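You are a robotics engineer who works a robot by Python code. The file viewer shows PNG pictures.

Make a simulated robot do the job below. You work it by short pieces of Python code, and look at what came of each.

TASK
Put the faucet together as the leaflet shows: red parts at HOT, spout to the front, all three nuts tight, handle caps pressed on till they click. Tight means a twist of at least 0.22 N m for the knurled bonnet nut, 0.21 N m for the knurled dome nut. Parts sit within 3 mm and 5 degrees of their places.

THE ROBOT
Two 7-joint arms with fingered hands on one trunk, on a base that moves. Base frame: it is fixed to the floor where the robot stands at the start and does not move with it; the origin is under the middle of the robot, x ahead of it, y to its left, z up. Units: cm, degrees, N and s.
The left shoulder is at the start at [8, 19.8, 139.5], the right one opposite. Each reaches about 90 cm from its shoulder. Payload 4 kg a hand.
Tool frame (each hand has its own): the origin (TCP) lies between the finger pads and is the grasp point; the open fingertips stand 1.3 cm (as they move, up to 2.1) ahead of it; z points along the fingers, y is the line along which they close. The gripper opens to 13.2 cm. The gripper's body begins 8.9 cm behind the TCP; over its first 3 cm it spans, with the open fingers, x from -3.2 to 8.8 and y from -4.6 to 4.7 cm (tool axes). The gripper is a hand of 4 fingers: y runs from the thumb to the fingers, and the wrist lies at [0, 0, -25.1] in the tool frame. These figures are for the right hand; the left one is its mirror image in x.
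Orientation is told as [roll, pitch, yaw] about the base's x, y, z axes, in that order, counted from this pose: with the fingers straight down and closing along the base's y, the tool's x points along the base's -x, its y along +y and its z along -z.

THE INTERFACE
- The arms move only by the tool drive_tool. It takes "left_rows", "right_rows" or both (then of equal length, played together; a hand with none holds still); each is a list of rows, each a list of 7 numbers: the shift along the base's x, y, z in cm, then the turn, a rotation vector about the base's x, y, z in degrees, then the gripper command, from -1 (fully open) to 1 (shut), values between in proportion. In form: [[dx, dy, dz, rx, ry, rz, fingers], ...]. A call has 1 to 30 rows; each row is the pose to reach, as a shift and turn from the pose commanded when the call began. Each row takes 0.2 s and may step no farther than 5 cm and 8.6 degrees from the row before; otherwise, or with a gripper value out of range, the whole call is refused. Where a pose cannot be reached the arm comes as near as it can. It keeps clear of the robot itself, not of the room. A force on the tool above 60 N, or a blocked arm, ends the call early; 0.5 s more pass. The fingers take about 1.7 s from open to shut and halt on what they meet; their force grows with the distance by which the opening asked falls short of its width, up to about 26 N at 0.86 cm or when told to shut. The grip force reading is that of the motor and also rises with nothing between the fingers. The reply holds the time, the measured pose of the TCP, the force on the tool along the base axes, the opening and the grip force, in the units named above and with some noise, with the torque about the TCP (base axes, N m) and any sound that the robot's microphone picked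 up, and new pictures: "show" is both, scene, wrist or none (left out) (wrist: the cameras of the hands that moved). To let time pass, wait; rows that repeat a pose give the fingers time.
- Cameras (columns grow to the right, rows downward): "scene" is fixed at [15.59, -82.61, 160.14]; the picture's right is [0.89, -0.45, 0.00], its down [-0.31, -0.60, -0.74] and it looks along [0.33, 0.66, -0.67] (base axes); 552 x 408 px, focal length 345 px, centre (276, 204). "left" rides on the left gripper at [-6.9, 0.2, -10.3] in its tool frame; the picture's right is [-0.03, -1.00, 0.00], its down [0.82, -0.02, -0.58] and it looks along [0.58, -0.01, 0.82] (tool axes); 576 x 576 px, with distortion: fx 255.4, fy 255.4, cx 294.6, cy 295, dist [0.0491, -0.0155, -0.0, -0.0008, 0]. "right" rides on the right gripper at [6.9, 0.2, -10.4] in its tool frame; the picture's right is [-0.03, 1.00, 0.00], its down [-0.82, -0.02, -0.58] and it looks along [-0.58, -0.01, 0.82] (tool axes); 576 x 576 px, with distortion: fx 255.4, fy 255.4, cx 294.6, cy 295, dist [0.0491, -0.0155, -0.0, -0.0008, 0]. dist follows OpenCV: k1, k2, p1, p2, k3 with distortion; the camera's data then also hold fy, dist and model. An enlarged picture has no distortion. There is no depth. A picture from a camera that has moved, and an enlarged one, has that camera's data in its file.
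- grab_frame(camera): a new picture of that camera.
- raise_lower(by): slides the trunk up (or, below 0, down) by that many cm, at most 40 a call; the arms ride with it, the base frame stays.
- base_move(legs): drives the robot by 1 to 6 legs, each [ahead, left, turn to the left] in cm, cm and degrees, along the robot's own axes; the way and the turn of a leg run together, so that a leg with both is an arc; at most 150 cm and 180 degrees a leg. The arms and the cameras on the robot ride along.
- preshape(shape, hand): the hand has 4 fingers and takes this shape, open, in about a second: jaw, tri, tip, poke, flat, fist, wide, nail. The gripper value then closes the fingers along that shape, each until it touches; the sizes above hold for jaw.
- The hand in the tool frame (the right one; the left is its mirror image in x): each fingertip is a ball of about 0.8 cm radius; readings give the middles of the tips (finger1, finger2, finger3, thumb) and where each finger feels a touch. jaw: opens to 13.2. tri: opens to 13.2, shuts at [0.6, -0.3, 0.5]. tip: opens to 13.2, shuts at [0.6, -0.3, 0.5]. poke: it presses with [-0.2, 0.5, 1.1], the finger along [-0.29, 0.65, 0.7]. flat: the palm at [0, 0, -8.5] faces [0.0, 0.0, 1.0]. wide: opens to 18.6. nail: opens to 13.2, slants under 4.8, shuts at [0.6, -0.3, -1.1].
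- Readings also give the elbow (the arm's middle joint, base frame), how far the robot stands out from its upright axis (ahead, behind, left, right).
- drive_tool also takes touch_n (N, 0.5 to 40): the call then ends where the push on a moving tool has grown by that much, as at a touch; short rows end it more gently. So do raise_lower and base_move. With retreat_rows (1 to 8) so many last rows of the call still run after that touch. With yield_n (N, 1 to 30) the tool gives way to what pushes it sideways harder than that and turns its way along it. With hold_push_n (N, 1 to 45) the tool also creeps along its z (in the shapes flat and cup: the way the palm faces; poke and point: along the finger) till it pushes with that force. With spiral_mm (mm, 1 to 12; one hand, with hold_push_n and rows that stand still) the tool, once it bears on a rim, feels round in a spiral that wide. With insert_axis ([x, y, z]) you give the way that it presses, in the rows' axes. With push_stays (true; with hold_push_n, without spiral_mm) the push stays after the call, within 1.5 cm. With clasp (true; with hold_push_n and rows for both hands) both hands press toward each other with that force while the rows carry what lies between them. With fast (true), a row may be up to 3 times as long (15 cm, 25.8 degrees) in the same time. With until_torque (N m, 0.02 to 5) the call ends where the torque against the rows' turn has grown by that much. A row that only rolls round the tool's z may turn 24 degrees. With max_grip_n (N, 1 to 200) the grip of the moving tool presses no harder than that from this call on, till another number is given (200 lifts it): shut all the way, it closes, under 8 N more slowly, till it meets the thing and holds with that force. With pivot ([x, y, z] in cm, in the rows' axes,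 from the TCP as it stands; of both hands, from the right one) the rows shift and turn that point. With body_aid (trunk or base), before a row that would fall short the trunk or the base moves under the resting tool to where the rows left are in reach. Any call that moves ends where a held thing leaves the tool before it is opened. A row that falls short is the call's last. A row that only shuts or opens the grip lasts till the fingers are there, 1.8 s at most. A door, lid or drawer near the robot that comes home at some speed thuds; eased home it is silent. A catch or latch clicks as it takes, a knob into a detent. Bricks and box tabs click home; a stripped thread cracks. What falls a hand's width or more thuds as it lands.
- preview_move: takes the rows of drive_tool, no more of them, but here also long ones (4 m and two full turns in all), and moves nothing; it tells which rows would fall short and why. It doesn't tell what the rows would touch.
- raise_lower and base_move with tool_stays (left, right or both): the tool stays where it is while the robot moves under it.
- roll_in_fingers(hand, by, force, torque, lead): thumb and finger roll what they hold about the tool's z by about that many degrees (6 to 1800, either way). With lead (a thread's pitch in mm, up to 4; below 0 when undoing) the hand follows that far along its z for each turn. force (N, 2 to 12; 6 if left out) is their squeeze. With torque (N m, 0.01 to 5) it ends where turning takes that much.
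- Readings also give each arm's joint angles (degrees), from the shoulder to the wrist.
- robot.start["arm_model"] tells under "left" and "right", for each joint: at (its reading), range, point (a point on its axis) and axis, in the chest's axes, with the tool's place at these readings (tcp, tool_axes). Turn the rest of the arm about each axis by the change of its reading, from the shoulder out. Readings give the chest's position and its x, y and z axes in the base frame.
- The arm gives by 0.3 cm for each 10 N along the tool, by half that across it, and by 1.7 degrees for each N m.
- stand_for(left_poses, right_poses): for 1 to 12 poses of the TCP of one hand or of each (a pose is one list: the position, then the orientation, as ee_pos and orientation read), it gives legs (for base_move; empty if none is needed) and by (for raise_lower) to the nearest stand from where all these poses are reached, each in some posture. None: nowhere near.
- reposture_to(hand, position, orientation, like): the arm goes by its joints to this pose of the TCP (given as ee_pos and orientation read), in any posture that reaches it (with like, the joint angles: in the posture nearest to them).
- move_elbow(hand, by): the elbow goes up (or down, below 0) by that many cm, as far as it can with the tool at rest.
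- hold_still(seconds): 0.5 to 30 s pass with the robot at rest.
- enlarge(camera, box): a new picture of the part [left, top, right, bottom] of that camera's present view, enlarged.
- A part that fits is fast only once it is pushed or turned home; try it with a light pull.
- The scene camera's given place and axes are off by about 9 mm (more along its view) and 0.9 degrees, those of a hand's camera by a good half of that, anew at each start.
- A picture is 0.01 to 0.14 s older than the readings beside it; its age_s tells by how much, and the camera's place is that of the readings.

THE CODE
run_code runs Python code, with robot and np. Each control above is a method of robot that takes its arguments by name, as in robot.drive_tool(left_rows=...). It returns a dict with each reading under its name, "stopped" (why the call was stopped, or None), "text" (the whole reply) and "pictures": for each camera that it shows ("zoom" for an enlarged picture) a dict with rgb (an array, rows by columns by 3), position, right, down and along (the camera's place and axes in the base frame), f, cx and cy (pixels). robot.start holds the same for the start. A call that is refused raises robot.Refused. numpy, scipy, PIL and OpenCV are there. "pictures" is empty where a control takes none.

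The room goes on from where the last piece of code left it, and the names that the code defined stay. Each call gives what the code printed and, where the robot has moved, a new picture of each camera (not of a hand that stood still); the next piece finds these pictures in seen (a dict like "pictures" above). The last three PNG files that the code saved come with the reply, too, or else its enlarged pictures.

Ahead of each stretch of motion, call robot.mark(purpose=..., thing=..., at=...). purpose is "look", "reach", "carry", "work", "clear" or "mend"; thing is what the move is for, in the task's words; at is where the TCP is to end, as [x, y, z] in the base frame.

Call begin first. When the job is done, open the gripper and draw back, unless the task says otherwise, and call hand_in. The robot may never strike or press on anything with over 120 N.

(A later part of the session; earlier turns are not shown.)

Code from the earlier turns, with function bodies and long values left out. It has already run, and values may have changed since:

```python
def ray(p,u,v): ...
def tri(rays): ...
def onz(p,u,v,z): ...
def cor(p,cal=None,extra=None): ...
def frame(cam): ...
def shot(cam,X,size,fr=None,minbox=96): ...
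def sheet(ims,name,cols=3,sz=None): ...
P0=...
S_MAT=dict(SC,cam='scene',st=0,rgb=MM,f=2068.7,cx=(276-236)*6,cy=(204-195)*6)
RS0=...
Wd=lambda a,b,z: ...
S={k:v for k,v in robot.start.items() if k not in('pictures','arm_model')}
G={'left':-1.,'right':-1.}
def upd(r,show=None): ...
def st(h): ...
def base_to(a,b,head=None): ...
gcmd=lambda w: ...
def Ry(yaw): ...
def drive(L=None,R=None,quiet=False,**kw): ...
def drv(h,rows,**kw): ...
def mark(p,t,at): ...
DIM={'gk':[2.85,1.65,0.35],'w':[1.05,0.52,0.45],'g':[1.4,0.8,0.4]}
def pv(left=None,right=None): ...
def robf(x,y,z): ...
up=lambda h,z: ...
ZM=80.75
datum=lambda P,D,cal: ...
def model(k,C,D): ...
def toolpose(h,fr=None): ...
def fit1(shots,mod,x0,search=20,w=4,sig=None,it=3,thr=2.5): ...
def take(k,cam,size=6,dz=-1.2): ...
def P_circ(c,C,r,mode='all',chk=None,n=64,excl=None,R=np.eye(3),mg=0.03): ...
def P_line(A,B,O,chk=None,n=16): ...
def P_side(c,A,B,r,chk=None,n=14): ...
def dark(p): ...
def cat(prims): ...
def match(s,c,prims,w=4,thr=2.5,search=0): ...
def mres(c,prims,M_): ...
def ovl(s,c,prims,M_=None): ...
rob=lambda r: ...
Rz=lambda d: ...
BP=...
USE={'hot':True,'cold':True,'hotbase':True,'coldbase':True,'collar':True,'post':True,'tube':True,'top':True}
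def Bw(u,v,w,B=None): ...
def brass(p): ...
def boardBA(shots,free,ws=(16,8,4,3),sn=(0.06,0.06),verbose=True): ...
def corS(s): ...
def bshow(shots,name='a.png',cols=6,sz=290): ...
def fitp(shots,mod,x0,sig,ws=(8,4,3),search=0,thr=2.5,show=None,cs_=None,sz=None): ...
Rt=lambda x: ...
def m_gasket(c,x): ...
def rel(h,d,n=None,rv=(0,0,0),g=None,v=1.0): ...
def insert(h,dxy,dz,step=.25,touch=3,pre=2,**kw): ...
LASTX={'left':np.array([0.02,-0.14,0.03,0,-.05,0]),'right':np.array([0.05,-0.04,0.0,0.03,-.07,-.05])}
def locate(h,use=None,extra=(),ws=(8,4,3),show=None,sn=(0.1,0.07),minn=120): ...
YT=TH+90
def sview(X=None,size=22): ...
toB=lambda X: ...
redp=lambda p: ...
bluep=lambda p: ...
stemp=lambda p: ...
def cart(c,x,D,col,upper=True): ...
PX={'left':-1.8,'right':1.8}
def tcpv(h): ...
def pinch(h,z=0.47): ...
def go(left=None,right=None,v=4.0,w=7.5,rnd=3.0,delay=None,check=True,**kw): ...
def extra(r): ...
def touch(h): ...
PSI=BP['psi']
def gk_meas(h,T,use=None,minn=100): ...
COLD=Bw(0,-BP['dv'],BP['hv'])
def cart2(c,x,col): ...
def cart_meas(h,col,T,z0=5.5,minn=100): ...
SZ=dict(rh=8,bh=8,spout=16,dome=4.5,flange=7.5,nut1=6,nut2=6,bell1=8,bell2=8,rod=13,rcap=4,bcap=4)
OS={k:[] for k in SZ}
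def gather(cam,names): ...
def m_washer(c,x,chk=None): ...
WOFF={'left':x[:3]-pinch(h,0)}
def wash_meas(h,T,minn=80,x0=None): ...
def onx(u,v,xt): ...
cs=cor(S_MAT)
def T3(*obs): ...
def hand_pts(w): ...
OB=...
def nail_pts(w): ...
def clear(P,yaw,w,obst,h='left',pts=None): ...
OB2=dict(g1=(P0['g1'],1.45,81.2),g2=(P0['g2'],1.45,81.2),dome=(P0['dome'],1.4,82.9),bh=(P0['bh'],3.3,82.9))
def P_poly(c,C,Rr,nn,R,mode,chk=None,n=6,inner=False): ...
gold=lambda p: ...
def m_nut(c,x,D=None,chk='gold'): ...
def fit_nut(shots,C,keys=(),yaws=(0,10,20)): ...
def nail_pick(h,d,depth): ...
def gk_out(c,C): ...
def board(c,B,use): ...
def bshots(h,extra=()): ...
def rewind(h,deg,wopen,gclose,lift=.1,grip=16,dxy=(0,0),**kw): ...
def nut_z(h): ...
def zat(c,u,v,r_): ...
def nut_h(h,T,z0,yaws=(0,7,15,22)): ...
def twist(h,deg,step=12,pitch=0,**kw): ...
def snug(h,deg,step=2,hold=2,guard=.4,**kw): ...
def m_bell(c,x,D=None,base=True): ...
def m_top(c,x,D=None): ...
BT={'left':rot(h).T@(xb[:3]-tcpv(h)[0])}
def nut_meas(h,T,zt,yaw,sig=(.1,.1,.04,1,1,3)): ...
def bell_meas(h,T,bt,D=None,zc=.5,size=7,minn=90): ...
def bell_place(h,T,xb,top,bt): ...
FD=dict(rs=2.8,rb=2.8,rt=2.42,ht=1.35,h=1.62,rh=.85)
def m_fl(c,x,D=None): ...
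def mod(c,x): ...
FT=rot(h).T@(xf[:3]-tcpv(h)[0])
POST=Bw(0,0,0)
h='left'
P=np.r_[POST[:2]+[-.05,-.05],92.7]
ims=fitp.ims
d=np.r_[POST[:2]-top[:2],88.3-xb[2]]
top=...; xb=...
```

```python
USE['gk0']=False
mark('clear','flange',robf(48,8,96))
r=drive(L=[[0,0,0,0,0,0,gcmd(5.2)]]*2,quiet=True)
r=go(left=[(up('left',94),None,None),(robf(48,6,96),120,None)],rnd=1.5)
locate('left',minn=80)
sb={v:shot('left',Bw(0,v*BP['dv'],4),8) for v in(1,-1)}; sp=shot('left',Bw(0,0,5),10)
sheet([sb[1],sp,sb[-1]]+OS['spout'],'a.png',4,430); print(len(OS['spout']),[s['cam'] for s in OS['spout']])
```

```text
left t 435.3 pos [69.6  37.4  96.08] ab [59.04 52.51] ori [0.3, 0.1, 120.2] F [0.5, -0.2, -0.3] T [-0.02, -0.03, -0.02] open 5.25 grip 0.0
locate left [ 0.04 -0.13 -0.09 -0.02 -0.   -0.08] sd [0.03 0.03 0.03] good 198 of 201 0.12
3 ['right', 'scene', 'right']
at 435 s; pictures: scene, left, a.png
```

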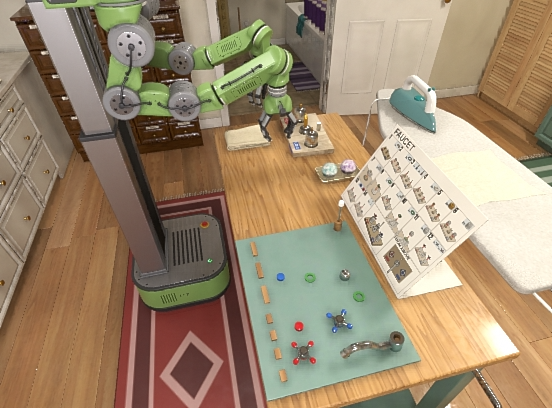

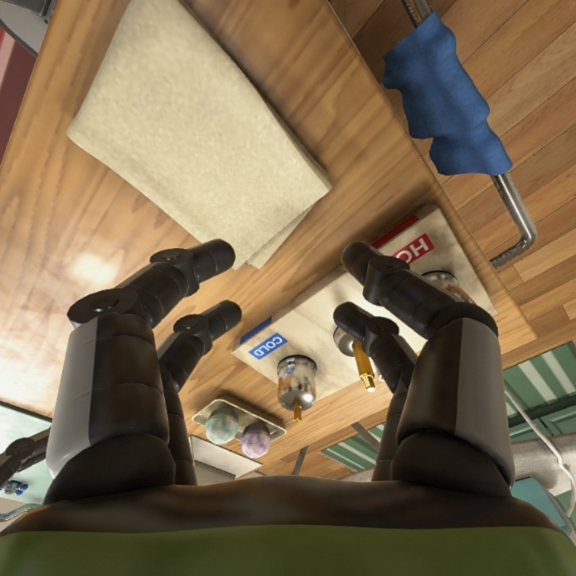

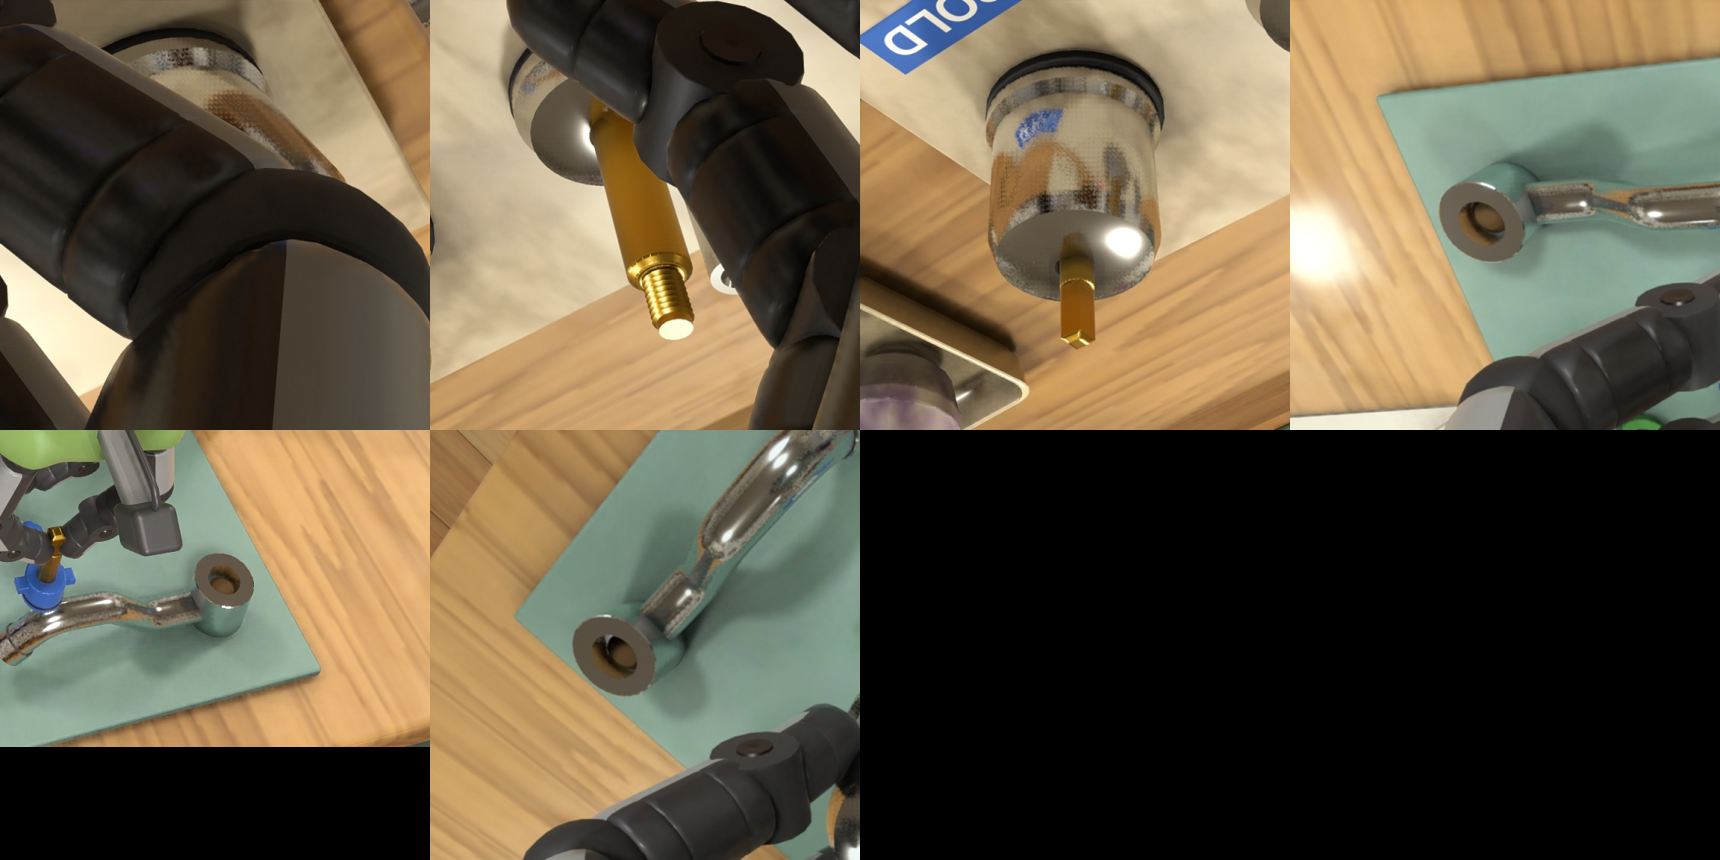

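```python
x,sd,q=fitp([sp],lambda c,x:[P_circ(c,Bw(0,0,x[0]),x[1],'all',None,n=36)],[8.19,.36],[.2,.1],ws=(10,5,3)); print('post top',x,sd,q); ims=fitp.ims
BP['htop'],BP['rtop']=x
c=corS(sp); print('shoulder', [round(float(z),2) for z in [ (lambda o,d:(o+d*((np.r_[POST[:2],0]-o)[:2]@d[:2]/(d[:2]@d[:2])))[2])(*ray(c,u*576/430,v*576/430)) for u,v in ((229,272),(233,284))]])
SD=dict(ro=1.5,ri=.85,h=3.9)
def m_hub(c,x,D=None):
    D=D or SD; R=Rt(x[3:5]); o=np.array(x[:3]); z=R[:,2]
    return [P_circ(c,o+z*D['h'],D['ro'],'all',None,R=R),P_circ(c,o+z*D['h'],D['ri'],'all',None,n=40,R=R)]
sh=[OS['spout'][0],OS['spout'][2],S_MAT]; k=576/430
X,e=T3((sh[0],((1482-1290)*k,220*k)),(sh[1],((614-430)*k,(654-430)*k)),(None,(968,858))); print(X,e,X[2]-ZM)
cs_=[cor(s) for s in sh]
def mod(c,x):
    i=[np.allclose(c['position'],k['position']) for k in cs_].index(True)
    return m_hub(c,np.r_[x[:2]+x[5+2*i:7+2*i],ZM,0,0],dict(ro=x[2],ri=x[3],h=x[4]))
x,sd,q=fitp(sh,mod,np.r_[X[:2],1.5,.85,X[2]-ZM,np.zeros(6)],[.2,.2,.2,.2,.2]+[.06]*6,ws=(10,6,4,3),thr=1.5,cs_=cs_); print(x,sd,q)
SD.update(ro=x[2],ri=x[3],h=x[4]); HUB=np.r_[x[:2],ZM]
ims+=fitp.ims[:2]
X,e=T3((RS0['spout'],(290,100)),(None,(645,962))); print('tip',X,e); YS=np.degrees(np.arctan2(*(HUB-X)[1::-1])); print('yaw',YS,np.linalg.norm((HUB-X)[:2]))
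ds=np.array([np.cos(np.radians(YS)),np.sin(np.radians(YS)),0]); ns=np.array([-ds[1],ds[0],0])
for u,v in [(920,898),(890,903),(865,906),(845,902),(825,896),(800,892),(770,893),(740,898),(710,910),(685,928),(665,943),(643,962)]:
    o,d=ray(cs,u,v); Y=o+d*((HUB-o)@ns)/(d@ns); print(round(-(Y-HUB)@ds,2),round(Y[2]-ZM,2),end=' | ')
sheet(ims,'a.png',3,430)
```

```text
post top [8.16 0.4 ] [0.01 0.01] (36, 0.33)
shoulder [88.89, 89.24]
[ 55.68 -61.89  85.04] [0.07 0.09 0.03] 4.293954200930912
[ 55.75 -61.83   1.57   0.85   4.33  -0.06   0.05   0.15   0.    -0.08  -0.05] [0.07 0.03 0.01 0.01 0.11 0.04 0.04 0.04 0.05 0.04 0.04] (302, 0.57)
tip [ 43.39 -58.97  83.61] [0.24 0.24]
yaw -13.040677324791755 12.682118616080741
1.37 1.54 | 2.68 1.81 | 3.79 2.15 | 4.78 3.0 | 5.79 4.02 | 6.97 4.95 | 8.25 5.54 | 9.47 5.78 | 10.57 5.42 | 11.4 4.41 | 12.06 3.55 | 12.77 2.35 |
at 435 s; pictures: a.png
```

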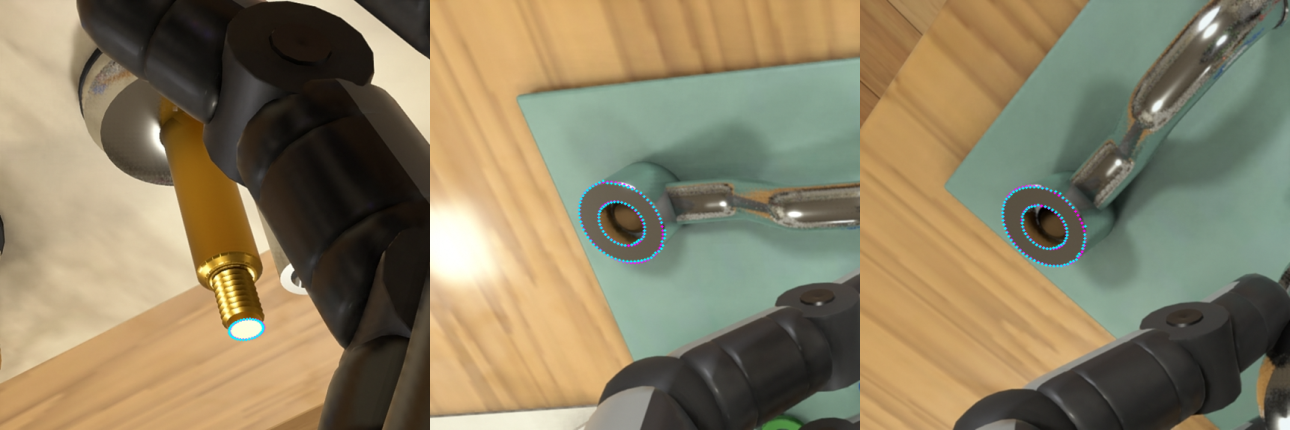

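```python
P0['spout']=HUB+[0,0,3]-5.5*ds; SZ['spout']=15; OS['spout']=[]
mark('reach','green ring and spout',P0['g1'])
r=upd(robot.preshape(shape='nail',hand='left')); G['left']=-1.
r=base_to(10,-28); st('left'); st('right')
gather('left',['spout','bh','dome']); gather('right',['spout','bh','rh']); gather('scene',['spout'])
sheet(OS['spout'],'a.png')
```

```text
base [ 10.33 -28.49] -13.7 chest [3.59, -30.52, 130.76]
left t 441.1 pos [ 51.19 -35.58  96.07] ab [ 58.04 -22.75] ori [0.2, 0.2, 119.7] F [0.3, 0.6, 0.0] T [0.01, -0.02, 0.02] open 13.19 grip 0.1
right t 441.1 pos [ 45.06 -60.85  95.99] ab [ 57.94 -48.75] ori [-0.2, 0.0, 76.5] F [0.1, 0.3, 0.2] T [0.0, -0.01, 0.01] open 5.48 grip 0.0
at 441 s; pictures: scene, right, left, a.png
```

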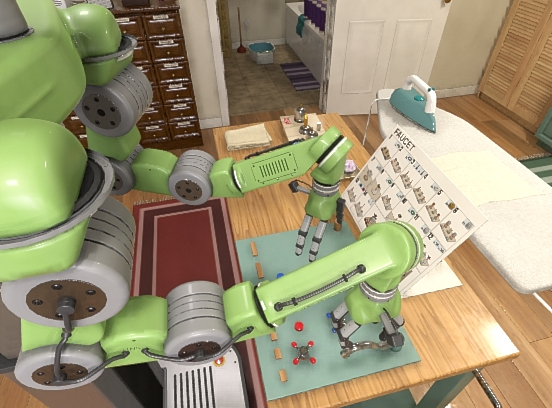

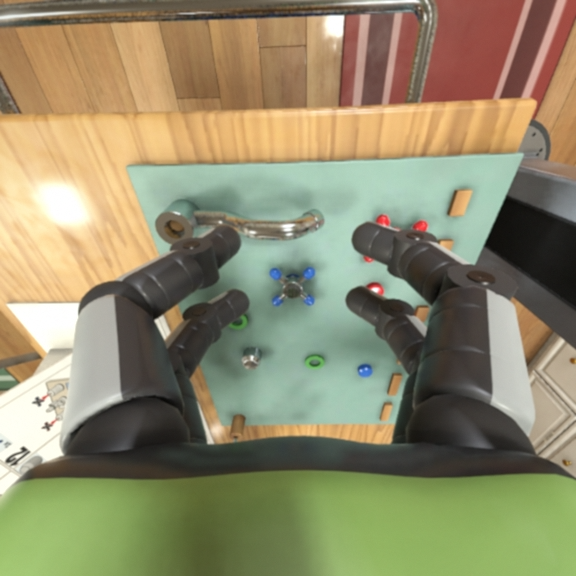

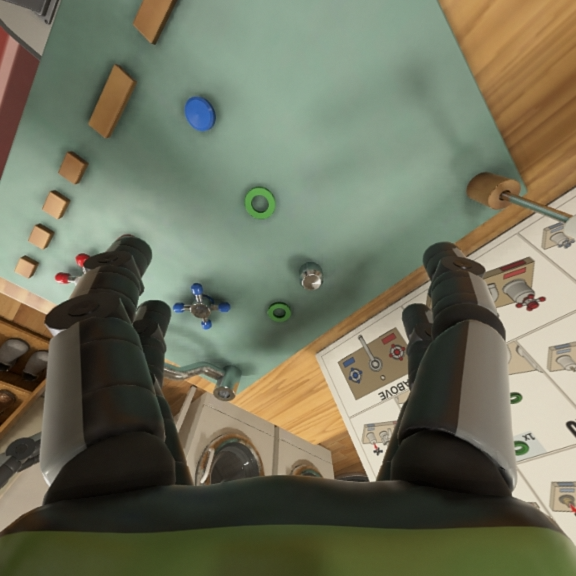

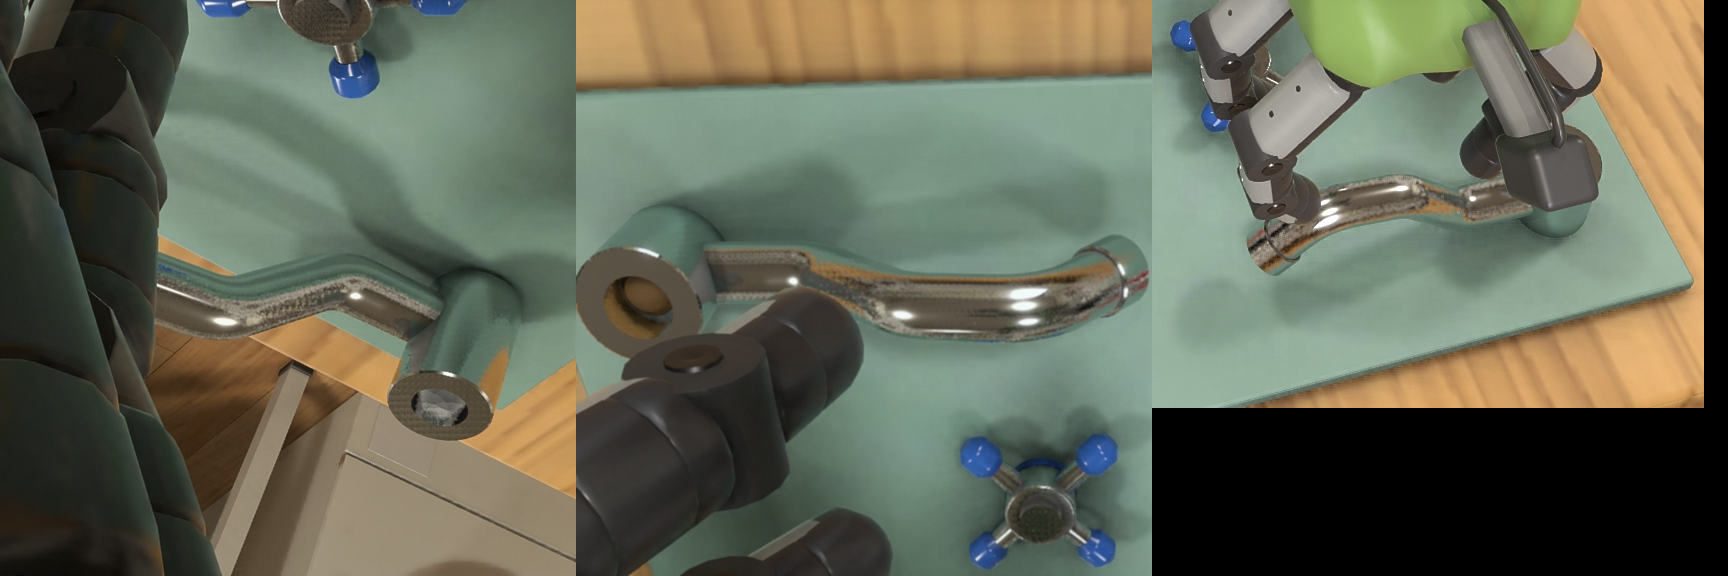

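```python
cl,cr=cor(OS['spout'][0]),cor(OS['spout'][1])
Xh,e=tri([ray(cl,440,406),ray(cr,63,303)]); print(Xh,e)
for ys in(-14,-13,-12,-11):
    ds=np.array([np.cos(np.radians(ys)),np.sin(np.radians(ys)),0]); ns=np.array([-ds[1],ds[0],0]); print(ys)
    for c,pts in((cl,[(425,318),(390,300),(350,283),(300,291),(260,303),(222,305),(180,290)]),(cr,[(150,271),(200,271),(230,276),(280,293),(330,305),(400,307),(460,302),(510,285),(545,272)])):
        o_=[]
        for u,v in pts:
            o,d=ray(c,u,v); Y=o+d*((Xh-o)@ns)/(d@ns); o_.append((round(float(-(Y-Xh)@ds),1),round(float(Y[2]-ZM),2)))
        print('  ',o_)
print('arm width',np.linalg.norm(onz(cr,175,243,82.6)-onz(cr,175,302,82.6)))
```

```text
[ 55.89 -62.07  84.78] [np.float64(0.04210055600639651), np.float64(0.0421005560063925)]
-14
   [(1.3, 1.51), (2.6, 1.54), (4.0, 1.69), (5.3, 2.75), (6.3, 3.7), (7.2, 4.29), (8.4, 4.46)]
   [(1.5, 1.7), (3.0, 1.78), (3.9, 2.24), (5.6, 3.62), (7.0, 4.54), (8.8, 4.77), (10.3, 4.5), (11.7, 3.35), (12.7, 2.39)]
-13
   [(1.3, 1.49), (2.5, 1.5), (3.9, 1.63), (5.3, 2.68), (6.2, 3.62), (7.2, 4.2), (8.4, 4.35)]
   [(1.6, 1.78), (3.0, 1.93), (4.0, 2.44), (5.6, 3.89), (7.1, 4.87), (8.9, 5.17), (10.4, 4.97), (11.6, 3.9), (12.6, 3.02)]
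-12
   [(1.2, 1.47), (2.5, 1.47), (3.9, 1.58), (5.2, 2.61), (6.2, 3.54), (7.1, 4.11), (8.3, 4.25)]
   [(1.6, 1.86), (3.1, 2.09), (4.1, 2.64), (5.7, 4.16), (7.1, 5.19), (8.9, 5.57), (10.4, 5.45), (11.6, 4.46), (12.6, 3.65)]
-11
   [(1.2, 1.45), (2.5, 1.43), (3.9, 1.52), (5.2, 2.54), (6.2, 3.46), (7.1, 4.02), (8.3, 4.14)]
   [(1.6, 1.95), (3.1, 2.26), (4.1, 2.86), (5.8, 4.44), (7.2, 5.53), (9.0, 5.98), (10.4, 5.92), (11.6, 5.02), (12.5, 4.27)]
arm width 1.7187463698867045
at 441 s; pictures: none, as the robot has not moved
```

```python
import inspect
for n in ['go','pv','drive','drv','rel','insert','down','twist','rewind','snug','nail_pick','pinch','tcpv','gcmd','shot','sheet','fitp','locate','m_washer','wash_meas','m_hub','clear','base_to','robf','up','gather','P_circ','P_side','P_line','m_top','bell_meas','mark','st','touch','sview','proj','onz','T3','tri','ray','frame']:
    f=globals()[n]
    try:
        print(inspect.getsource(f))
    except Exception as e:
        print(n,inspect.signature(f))
st()
```

```text
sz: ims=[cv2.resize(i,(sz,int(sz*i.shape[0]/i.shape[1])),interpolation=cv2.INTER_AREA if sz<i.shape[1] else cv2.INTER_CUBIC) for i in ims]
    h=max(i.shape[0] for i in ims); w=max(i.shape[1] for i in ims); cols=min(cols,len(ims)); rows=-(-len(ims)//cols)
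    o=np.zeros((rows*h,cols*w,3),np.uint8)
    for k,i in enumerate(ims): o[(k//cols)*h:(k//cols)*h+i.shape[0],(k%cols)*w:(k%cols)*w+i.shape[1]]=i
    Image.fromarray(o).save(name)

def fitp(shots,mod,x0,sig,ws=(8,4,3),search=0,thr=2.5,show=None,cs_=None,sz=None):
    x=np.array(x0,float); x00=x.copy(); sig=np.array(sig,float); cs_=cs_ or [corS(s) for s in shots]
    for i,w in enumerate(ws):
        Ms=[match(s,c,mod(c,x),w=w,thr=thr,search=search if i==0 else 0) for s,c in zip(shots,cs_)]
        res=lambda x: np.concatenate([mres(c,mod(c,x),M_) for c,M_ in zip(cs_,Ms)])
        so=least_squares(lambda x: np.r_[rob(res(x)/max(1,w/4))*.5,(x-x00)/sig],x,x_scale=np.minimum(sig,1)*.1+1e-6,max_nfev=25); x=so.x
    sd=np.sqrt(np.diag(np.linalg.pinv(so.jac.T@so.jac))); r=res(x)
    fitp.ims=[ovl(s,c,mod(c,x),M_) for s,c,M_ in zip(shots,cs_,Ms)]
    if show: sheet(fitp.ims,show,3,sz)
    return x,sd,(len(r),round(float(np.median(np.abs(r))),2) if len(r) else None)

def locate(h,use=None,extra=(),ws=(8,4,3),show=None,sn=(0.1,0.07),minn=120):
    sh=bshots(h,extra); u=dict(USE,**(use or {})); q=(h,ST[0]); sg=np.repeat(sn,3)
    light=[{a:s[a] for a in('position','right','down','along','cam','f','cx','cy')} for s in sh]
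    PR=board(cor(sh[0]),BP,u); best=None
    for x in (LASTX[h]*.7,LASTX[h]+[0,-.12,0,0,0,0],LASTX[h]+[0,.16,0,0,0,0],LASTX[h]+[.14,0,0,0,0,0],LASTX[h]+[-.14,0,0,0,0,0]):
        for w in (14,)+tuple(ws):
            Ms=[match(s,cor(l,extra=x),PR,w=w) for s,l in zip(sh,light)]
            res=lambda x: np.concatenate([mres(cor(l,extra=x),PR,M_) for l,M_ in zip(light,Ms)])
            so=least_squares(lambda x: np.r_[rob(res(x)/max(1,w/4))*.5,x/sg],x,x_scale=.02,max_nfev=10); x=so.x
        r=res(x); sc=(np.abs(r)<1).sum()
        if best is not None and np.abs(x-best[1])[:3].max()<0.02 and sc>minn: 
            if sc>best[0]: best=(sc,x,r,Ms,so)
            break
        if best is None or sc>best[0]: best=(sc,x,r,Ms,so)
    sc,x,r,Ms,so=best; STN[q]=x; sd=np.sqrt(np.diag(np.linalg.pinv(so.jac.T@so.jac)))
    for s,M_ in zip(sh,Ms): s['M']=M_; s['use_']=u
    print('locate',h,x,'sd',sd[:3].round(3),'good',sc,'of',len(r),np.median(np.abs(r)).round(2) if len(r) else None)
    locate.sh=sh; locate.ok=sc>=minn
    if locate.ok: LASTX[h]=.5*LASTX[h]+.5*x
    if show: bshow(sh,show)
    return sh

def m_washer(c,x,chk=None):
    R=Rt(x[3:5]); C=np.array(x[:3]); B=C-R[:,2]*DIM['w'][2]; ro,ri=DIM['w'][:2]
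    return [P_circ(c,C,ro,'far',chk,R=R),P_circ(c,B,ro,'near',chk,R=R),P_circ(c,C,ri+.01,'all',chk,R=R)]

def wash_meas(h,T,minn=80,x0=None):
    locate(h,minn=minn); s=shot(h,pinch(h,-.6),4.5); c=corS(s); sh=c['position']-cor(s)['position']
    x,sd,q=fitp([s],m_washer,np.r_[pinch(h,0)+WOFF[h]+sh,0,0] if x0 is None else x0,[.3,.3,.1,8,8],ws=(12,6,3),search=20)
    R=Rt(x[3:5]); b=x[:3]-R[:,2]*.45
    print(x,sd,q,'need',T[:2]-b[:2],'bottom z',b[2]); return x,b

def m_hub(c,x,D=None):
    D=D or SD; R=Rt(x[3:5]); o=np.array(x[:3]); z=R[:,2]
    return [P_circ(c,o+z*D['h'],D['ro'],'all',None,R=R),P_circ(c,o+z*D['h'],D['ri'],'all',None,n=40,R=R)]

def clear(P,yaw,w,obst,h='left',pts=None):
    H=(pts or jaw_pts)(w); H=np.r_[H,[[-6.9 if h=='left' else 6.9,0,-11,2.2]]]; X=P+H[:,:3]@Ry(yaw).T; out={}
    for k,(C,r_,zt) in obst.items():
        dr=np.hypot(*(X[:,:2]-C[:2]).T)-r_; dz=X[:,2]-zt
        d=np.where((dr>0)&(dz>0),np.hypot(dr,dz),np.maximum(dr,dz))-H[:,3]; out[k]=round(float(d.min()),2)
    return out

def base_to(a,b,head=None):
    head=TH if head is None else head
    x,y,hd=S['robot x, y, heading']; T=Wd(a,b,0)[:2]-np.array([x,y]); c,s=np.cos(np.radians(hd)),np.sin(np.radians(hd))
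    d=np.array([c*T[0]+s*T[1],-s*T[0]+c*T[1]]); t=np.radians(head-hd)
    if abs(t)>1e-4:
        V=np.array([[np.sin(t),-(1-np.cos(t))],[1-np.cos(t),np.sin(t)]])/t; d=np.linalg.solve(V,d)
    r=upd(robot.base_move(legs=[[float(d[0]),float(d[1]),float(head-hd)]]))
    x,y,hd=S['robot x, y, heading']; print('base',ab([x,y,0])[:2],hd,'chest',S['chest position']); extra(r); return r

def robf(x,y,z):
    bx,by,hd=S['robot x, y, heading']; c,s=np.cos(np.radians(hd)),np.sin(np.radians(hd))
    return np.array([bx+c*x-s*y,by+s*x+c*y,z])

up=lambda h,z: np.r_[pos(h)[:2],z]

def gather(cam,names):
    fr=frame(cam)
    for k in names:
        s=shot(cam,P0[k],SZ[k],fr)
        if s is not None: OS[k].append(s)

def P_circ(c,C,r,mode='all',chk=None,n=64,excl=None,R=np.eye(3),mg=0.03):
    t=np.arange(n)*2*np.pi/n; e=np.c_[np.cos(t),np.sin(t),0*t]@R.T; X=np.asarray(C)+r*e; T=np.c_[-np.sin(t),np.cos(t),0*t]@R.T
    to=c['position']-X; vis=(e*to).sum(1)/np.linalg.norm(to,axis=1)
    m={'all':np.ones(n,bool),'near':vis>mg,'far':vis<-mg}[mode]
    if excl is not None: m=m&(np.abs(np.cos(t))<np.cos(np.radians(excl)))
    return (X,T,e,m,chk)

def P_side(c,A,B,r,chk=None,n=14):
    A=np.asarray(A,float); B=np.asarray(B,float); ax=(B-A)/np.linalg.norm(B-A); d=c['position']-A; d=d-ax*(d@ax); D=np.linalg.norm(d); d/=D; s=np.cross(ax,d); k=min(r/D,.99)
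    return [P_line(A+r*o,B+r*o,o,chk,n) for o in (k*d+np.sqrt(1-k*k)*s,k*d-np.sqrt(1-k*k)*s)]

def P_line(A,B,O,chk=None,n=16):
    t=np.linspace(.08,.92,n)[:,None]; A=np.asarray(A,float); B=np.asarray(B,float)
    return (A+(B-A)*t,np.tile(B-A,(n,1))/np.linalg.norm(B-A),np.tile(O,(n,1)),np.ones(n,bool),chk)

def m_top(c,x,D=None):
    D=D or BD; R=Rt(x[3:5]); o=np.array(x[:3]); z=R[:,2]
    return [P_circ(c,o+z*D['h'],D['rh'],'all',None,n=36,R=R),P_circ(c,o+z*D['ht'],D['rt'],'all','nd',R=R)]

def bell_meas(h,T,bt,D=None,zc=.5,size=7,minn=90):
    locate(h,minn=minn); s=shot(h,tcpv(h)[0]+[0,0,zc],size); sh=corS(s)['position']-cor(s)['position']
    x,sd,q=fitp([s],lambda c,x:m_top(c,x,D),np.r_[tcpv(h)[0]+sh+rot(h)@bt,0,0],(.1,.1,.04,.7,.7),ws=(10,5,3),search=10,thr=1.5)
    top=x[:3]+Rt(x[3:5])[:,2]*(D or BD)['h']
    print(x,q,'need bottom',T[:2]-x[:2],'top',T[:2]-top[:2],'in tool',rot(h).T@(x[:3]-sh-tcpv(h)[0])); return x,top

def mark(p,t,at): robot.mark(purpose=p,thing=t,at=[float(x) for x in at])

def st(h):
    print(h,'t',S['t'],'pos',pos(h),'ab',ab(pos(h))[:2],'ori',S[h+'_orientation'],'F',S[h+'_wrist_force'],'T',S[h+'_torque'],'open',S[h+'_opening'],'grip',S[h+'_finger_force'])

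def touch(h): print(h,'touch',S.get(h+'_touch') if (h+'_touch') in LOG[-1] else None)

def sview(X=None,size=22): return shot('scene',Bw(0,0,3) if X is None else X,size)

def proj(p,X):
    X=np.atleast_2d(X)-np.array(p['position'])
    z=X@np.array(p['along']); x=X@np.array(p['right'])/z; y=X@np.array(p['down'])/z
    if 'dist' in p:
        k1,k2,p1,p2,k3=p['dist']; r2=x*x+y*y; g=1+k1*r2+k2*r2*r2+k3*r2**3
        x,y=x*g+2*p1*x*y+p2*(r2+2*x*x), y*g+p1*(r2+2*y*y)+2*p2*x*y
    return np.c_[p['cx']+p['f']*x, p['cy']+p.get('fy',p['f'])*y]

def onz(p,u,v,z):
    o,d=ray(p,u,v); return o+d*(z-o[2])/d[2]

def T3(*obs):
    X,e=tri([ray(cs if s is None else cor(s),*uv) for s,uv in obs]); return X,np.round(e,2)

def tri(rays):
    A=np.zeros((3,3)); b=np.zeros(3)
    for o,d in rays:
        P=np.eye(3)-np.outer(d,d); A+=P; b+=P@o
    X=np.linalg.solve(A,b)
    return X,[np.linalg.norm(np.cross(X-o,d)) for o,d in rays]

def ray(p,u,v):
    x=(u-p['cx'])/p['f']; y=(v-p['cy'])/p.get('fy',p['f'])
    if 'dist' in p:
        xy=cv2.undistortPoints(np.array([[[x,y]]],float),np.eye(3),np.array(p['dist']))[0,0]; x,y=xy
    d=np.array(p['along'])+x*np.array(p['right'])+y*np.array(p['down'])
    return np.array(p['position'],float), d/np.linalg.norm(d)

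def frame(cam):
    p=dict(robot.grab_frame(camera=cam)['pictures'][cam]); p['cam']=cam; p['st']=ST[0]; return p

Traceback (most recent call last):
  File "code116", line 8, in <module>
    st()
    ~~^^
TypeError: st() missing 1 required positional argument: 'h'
at 441 s; pictures: none, as the robot has not moved
```

```python
print(DIM,SD,WOFF,USE,LASTX,HUB); print({k:v for k,v in P0.items()}); print(SZ); print(OB.keys(),OB2.keys())
st('left'); st('right'); print(list(S.keys()))
```

```text
{'gk': array([2.86, 1.64, 0.34]), 'w': array([1.02, 0.54, 0.45]), 'g': array([1.44, 0.85]), 'valve': array([1.58, 1.07, 2.75])} {'ro': np.float64(1.5662957155341883), 'ri': np.float64(0.8547682541007918), 'h': np.float64(4.329516007236607)} {'left': array([0.15, 0.01, 0.62]), 'right': array([ 0.1 , -0.1 ,  0.62])} {'hot': False, 'cold': False, 'hotbase': False, 'coldbase': False, 'collar': False, 'post': True, 'tube': True, 'top': False, 'gk1': False, 'gk0': False, 'gk-1': False} {'left': array([ 0.1 , -0.15, -0.09, -0.01, -0.02, -0.01]), 'right': array([ 0.04, -0.01,  0.06,  0.02, -0.11,  0.03])} [ 55.75 -61.83  80.75]
{'redcap': [39.7, -47.3, 79.3], 'bluecap': [43, -31.6, 79.2], 'w1': array([ 54.51, -32.46,  81.2 ]), 'w2': array([ 49.86, -42.31,  81.19]), 'g1': array([ 48.41, -36.59,  81.21]), 'g2': array([ 56.64, -47.53,  81.19]), 'gk3': array([ 35.15, -35.83,  81.78]), 'gk2': array([ 37.01, -28.14,  81.78]), 'gk1': array([ 38.94, -20.33,  81.78]), 'cold': array([82.05, 18.5 , 85.17]), 'hot': array([87.87, 38.01, 85.26]), 'rc': array([ 35.05, -41.72,  80.75]), 'bc': array([ 45.55, -18.86,  80.75]), 'rh': array([ 36.15, -53.64,  82.2 ]), 'bh': array([ 47.77, -51.06,  82.2 ]), 'spout': array([ 50.39, -60.59,  83.75]), 'dome': array([ 56.84, -40.58,  82.  ]), 'flange': array([ 62.48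, -30.2 ,  81.75]), 'nut1': array([ 45.39, -29.66,  80.75]), 'nut2': array([ 61.31, -23.51,  80.75]), 'bell1': array([ 47.15, -24.32,  80.75]), 'bell2': array([ 53.32, -26.18,  83.25]), 'rod': array([ 65.54, -24.35,  86.  ]), 'rcap': array([ 38.54, -47.52,  81.3 ]), 'bcap': array([ 41.28, -32.76,  81.3 ]), 'holder': array([ 65.51, -24.68,  84.21]), 'knob': array([ 65.47, -24.75,  92.27])}
{'rh': 8, 'bh': 8, 'spout': 15, 'dome': 4.5, 'flange': 7.5, 'nut1': 6, 'nut2': 6, 'bell1': 8, 'bell2': 8, 'rod': 13, 'rcap': 4, 'bcap': 4}
dict_keys(['holder', 'knob', 'flange', 'bell2']) dict_keys(['g1', 'g2', 'dome', 'bh'])
left t 441.1 pos [ 51.19 -35.58  96.07] ab [ 58.04 -22.75] ori [0.2, 0.2, 119.7] F [0.3, 0.6, 0.0] T [0.01, -0.02, 0.02] open 13.19 grip 0.1
right t 441.1 pos [ 45.06 -60.85  95.99] ab [ 57.94 -48.75] ori [-0.2, 0.0, 76.5] F [0.1, 0.3, 0.2] T [0.0, -0.01, 0.01] open 5.48 grip 0.0
['stopped', 'text', 't', 'left_ee_pos', 'left_orientation', 'left_wrist_force', 'left_torque', 'left_opening', 'left_finger_force', 'left_shape', 'left_fingertips', 'left_joint angles', 'left_elbow', 'right_ee_pos', 'right_orientation', 'right_wrist_force', 'right_torque', 'right_opening', 'right_finger_force', 'right_shape', 'right_fingertips', 'right_joint angles', 'right_elbow', 'trunk travel left (down, up)', 'robot x, y, heading', 'stands out', 'chest position', 'chest axes', "left joints allow a turn about the tool's z of", "right joints allow a turn about the tool's z of", 'stops so far', 'stopped in row 10 (right hand)', 'right_touch', 'stopped in row 6 (right hand)', 'left_touch', 'stopped in row 6 (left hand)', 'left_mean force', 'right_mean force', 'stopped in leg 1', 'stopped in row 12 (left hand)', 'stopped in row 13 (right hand)', 'stopped in row 17 (left hand)', 'stopped in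 row 9 (right hand)', 'stopped in row 17 (right hand)', 'stopped in row 15 (left hand)', 'stopped in row 8 (left hand)', 'stopped in row 8 (right hand)', 'stopped in row 9 (left hand)', 'stopped in row 18 (left hand)']
at 441 s; pictures: none, as the robot has not moved
```

```python
fs=frame('scene'); fl=frame('left'); fr_=frame('right')
sheet([fl,fr_],'a.png',2)
s1=shot('scene',Wd(57,-38,82),45)
sheet([s1],'b.png',1,1000)
s2=shot('right',HUB+[-3,1,2],16); s3=shot('left',P0['g1'],6)
sheet([s2,s3],'c.png',2,576)
```

```text
at 441 s; pictures: a.png, b.png, c.png
```

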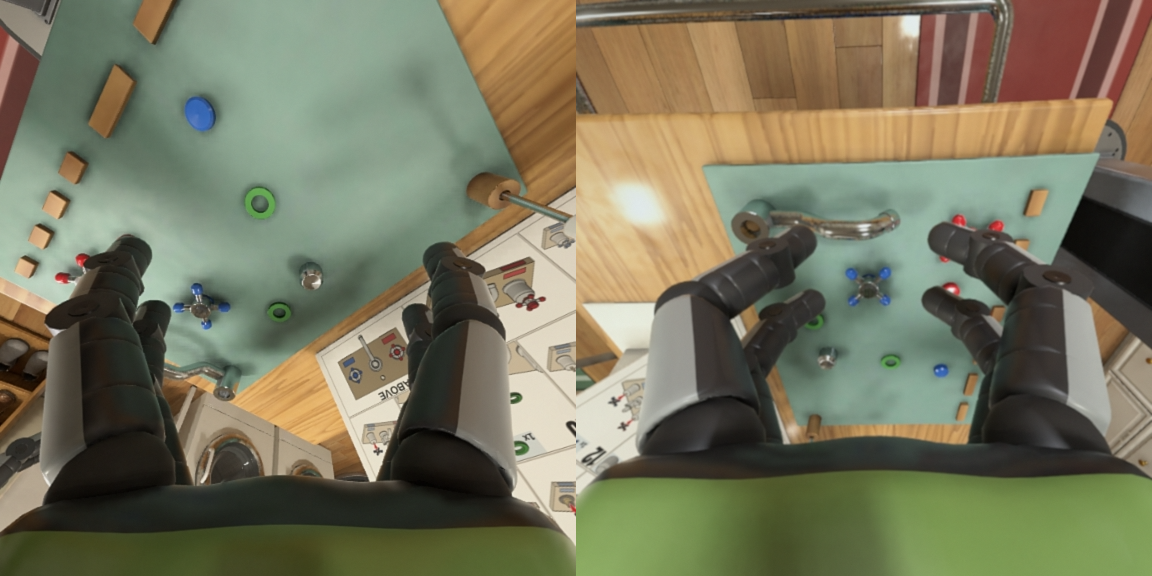

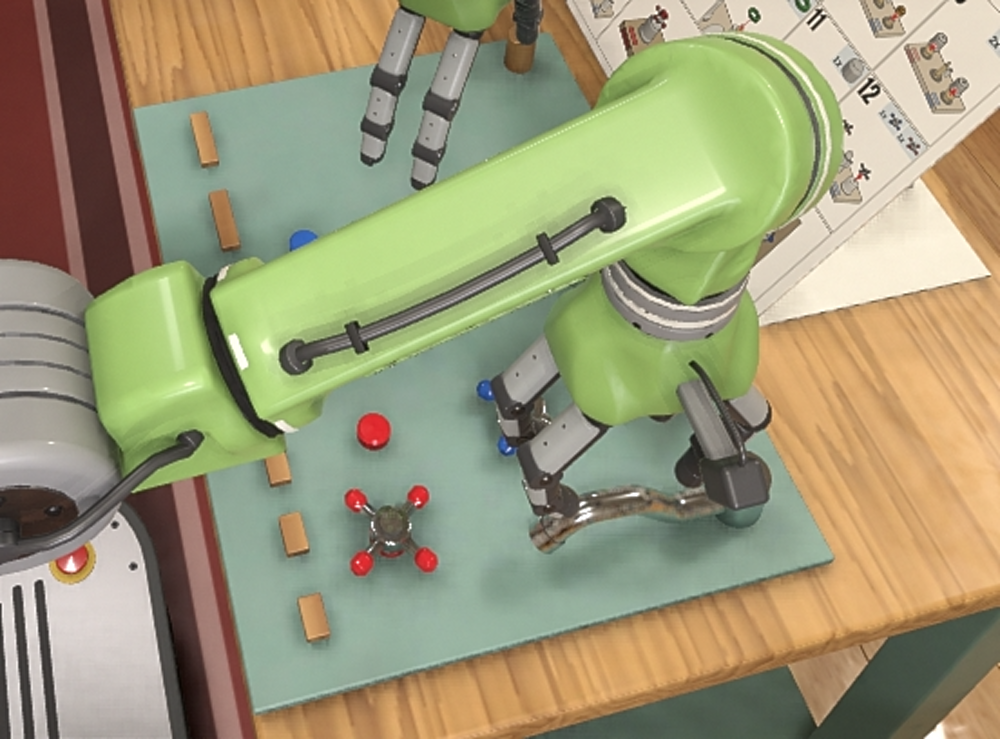

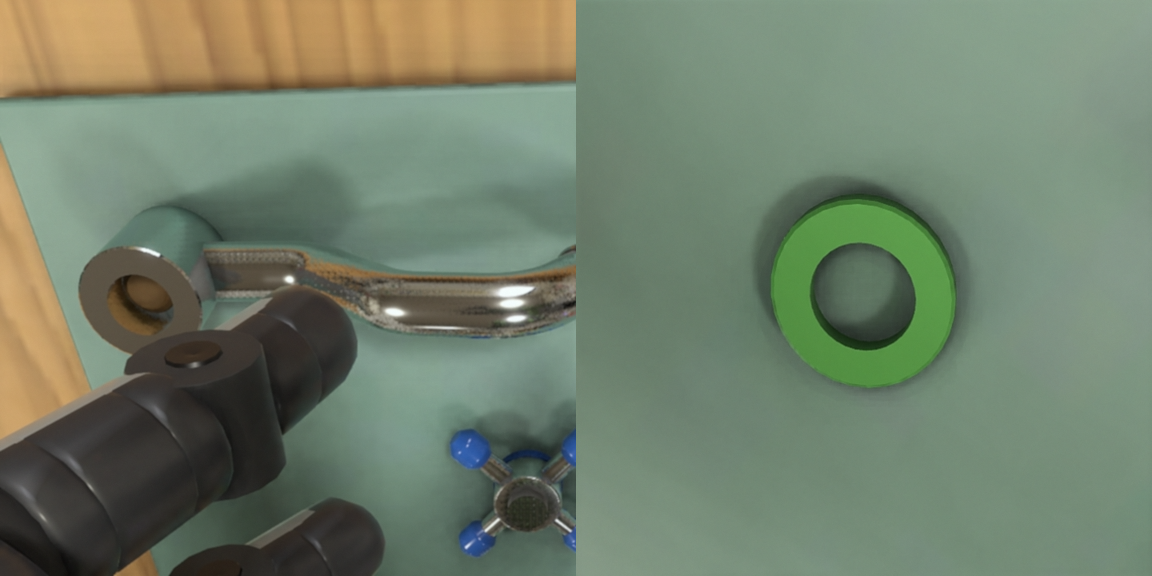

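```python
def m_green(c,x,chk=None):
    R=Rt(x[3:5]); C=np.array(x[:3]); ro,ri=DIM['g']
    return [P_circ(c,C,ro,'all',chk,R=R),P_circ(c,C,ri,'all',chk,R=R)]
x,sd,q=fitp([s3],m_green,np.r_[P0['g1'][:2],81.19,0,0],[.4,.4,.02,.3,.3],ws=(10,5,3),search=20); print(x,sd,q)
g1=x[:3].copy()
HUBT=np.array([55.85,-62.0,85.0])
yl=80.; yr=165.5
TL=np.r_[(g1-Ry(yl)@[PX['left'],0,0])[:2],83.2]
TR=np.r_[(HUBT-Ry(yr)@[PX['right'],0,0])[:2],89.0]
Lw=[(np.r_[TL[:2],87.5],yl,gcmd(4.4)),(TL,yl,gcmd(4.4))]
Rw=[(np.r_[TR[:2],92.5],yr,gcmd(5.5)),(TR,yr,gcmd(5.5))]
print(TL,TR,pv(Lw,Rw))
print(pv(None,[(np.r_[TR[:2],82.9],yr,None)]))
```

```text
[ 48.44 -36.78  81.2   -0.13  -0.02] [0.01 0.01 0.02 0.29 0.3 ] (117, 0.32)
[ 48.13 -38.55  83.2 ] [ 54.11 -61.55  89.  ] every row is in reach
every row is in reach
at 441 s; pictures: scene
```

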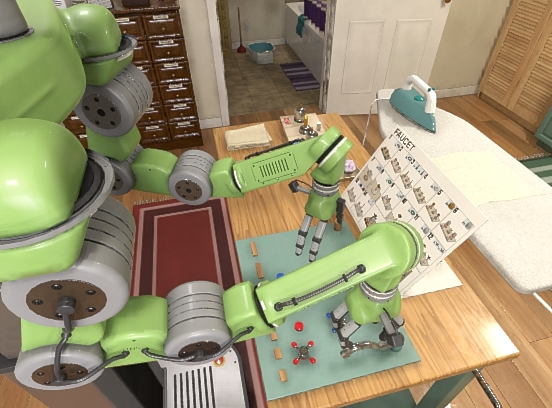

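```python
gather('right',['bh','dome']); gather('left',['bh','dome','bcap','rh'])
sp_sh=[shot('right',HUBT+[0,0,-1],7)]
mark('reach','green ring and spout',TL)
go(Lw,Rw)
sl=shot('left',g1,5); x,sd,q=fitp([sl],m_green,np.r_[g1[:2],81.19,0,0],[.4,.4,.02,.3,.3],ws=(14,6,3),search=30); print(x,sd,q); iml=fitp.ims[0]
g1n=x[:3].copy(); print('need',g1n[:2]-pinch('left',0)[:2]-WOFF['left'][:2]*0)
sr=shot('right',HUBT+[0,0,-1],7); sp_sh.append(sr)
x,sd,q=fitp([sr],m_hub,np.r_[HUBT[:2],80.75,0,0],[.4,.4,.05,.3,.3],ws=(14,6,3),search=30); print(x,sd,q)
sheet([iml,fitp.ims[0],frame('left'),frame('right')],'a.png',2,576)
print(S['left_fingertips'],S['right_fingertips'])
```

```text
left t 444.6 pos [ 48.09 -38.45  83.04] ab [ 55.69 -26.26] ori [-0.1, 0.0, 80.0] F [-0.5, 0.2, 0.2] T [-0.01, -0.03, -0.05] open 4.2 grip 0.0
right t 444.6 pos [ 54.16 -61.54  89.03] ab [ 66.95 -47.31] ori [-0.1, -0.1, 165.4] F [-0.2, 0.1, -0.6] T [0.03, -0.02, -0.01] open 5.39 grip 0.1
[ 48.38 -36.71  81.2   -0.26   0.04] [0.   0.01 0.02 0.26 0.28] (121, 0.53)
need [0.04 0.04]
[ 55.95 -61.83  80.73  -0.03  -0.02] [0.03 0.02 0.04 0.3  0.29] (57, 0.79)
[[-1.82, 2.89, -1.11], [1.77, 2.97, -1.08], [1.81, -2.78, -1.06], [-1.83, -3.06, -0.99]] [[1.76, 3.54, 0.5], [-1.84, 3.43, 0.55], [-1.84, -3.46, 0.47], [1.79, -3.53, 0.56]]
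at 445 s; pictures: scene, right, left, a.png
```

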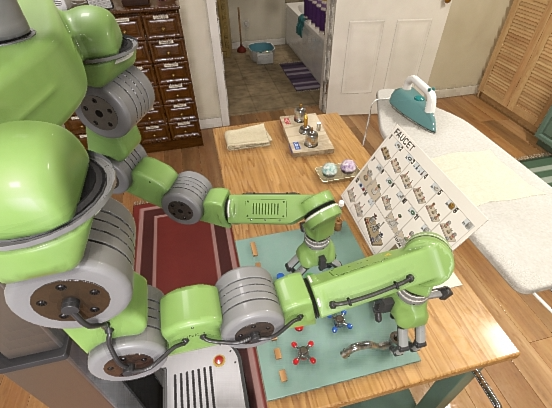

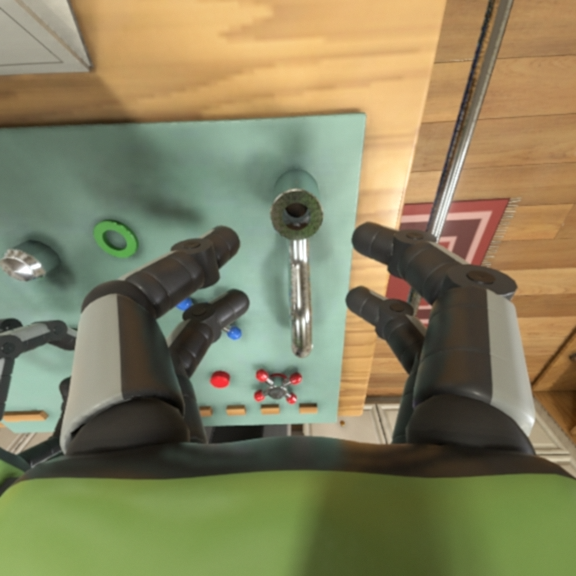

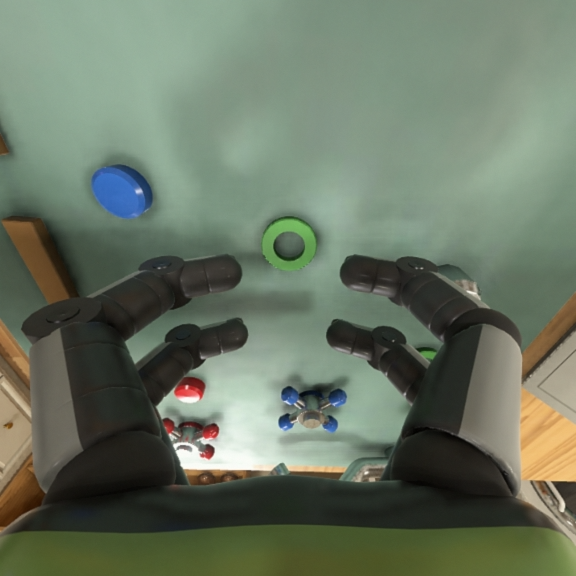

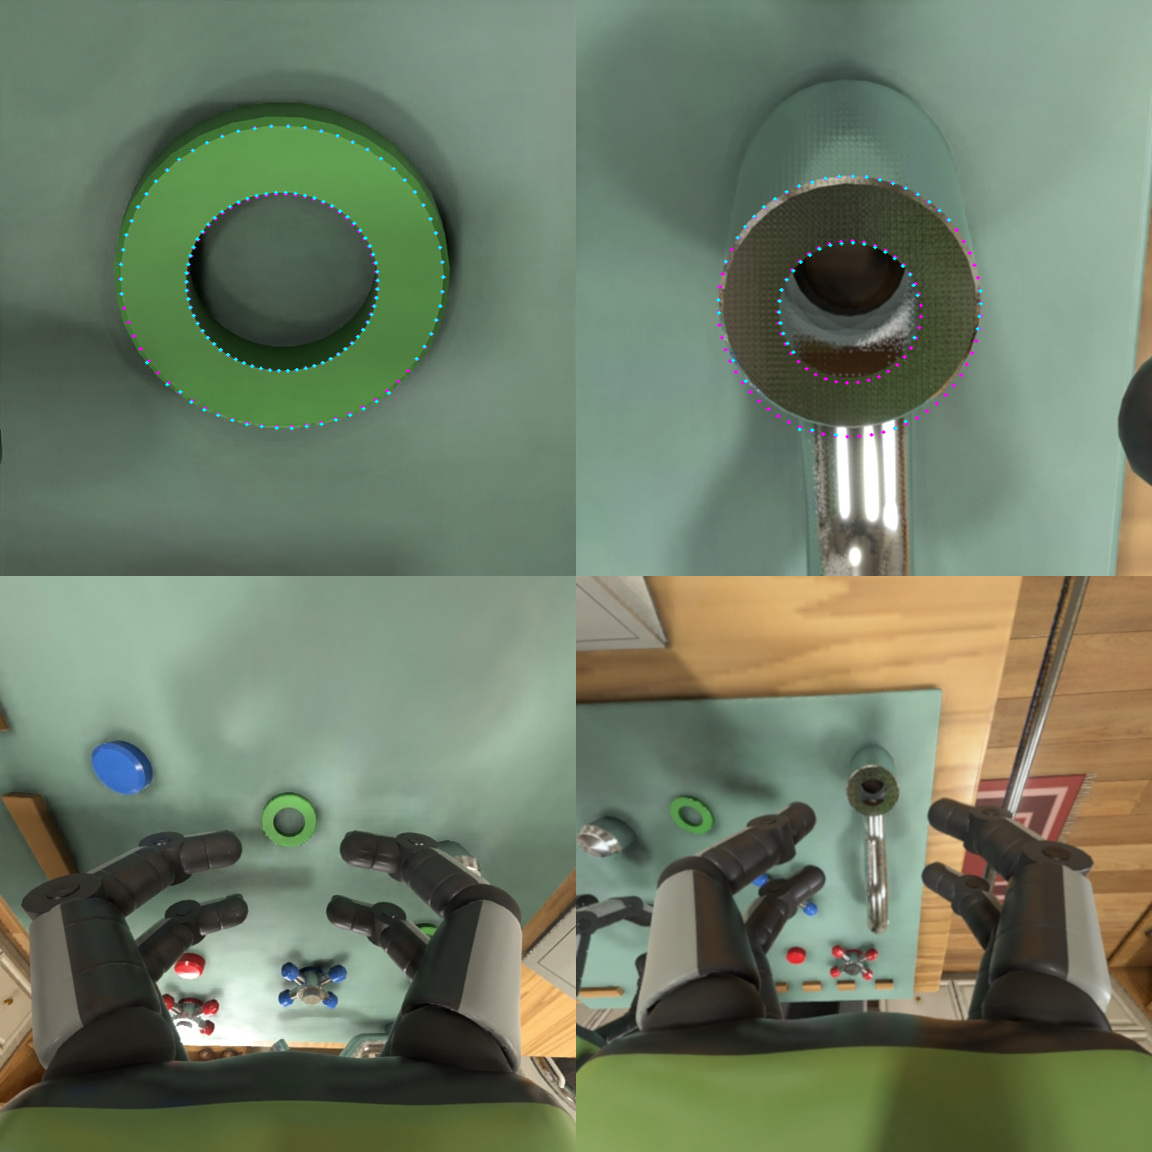

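```python
def m_hub2(c,x):
    C=np.array(x[:3]); 
    return [P_circ(c,C,x[3],'far',None),P_circ(c,C,x[4],'all',None,n=40),P_circ(c,C-[0,0,.06],x[5],'near',None)]
x,sd,q=fitp(sp_sh,m_hub2,[55.93,-61.83,84.9,1.5,.84,1.56],[.3,.3,.3,.1,.1,.1],ws=(14,6,3),search=30,thr=1.5); print(x,sd,q)
ims=list(fitp.ims)
sa=shot('right',HUBT+[-6,1.5,-1.5],13)
ims.append(sa['rgb'])
sheet(ims,'a.png',3,576)
hx=x
```

```text
[ 55.9  -61.81  84.83   1.5    0.83   1.5 ] [0.01 0.01 0.02 0.01 0.01 0.01] (112, 1.09)
at 445 s; pictures: a.png
```

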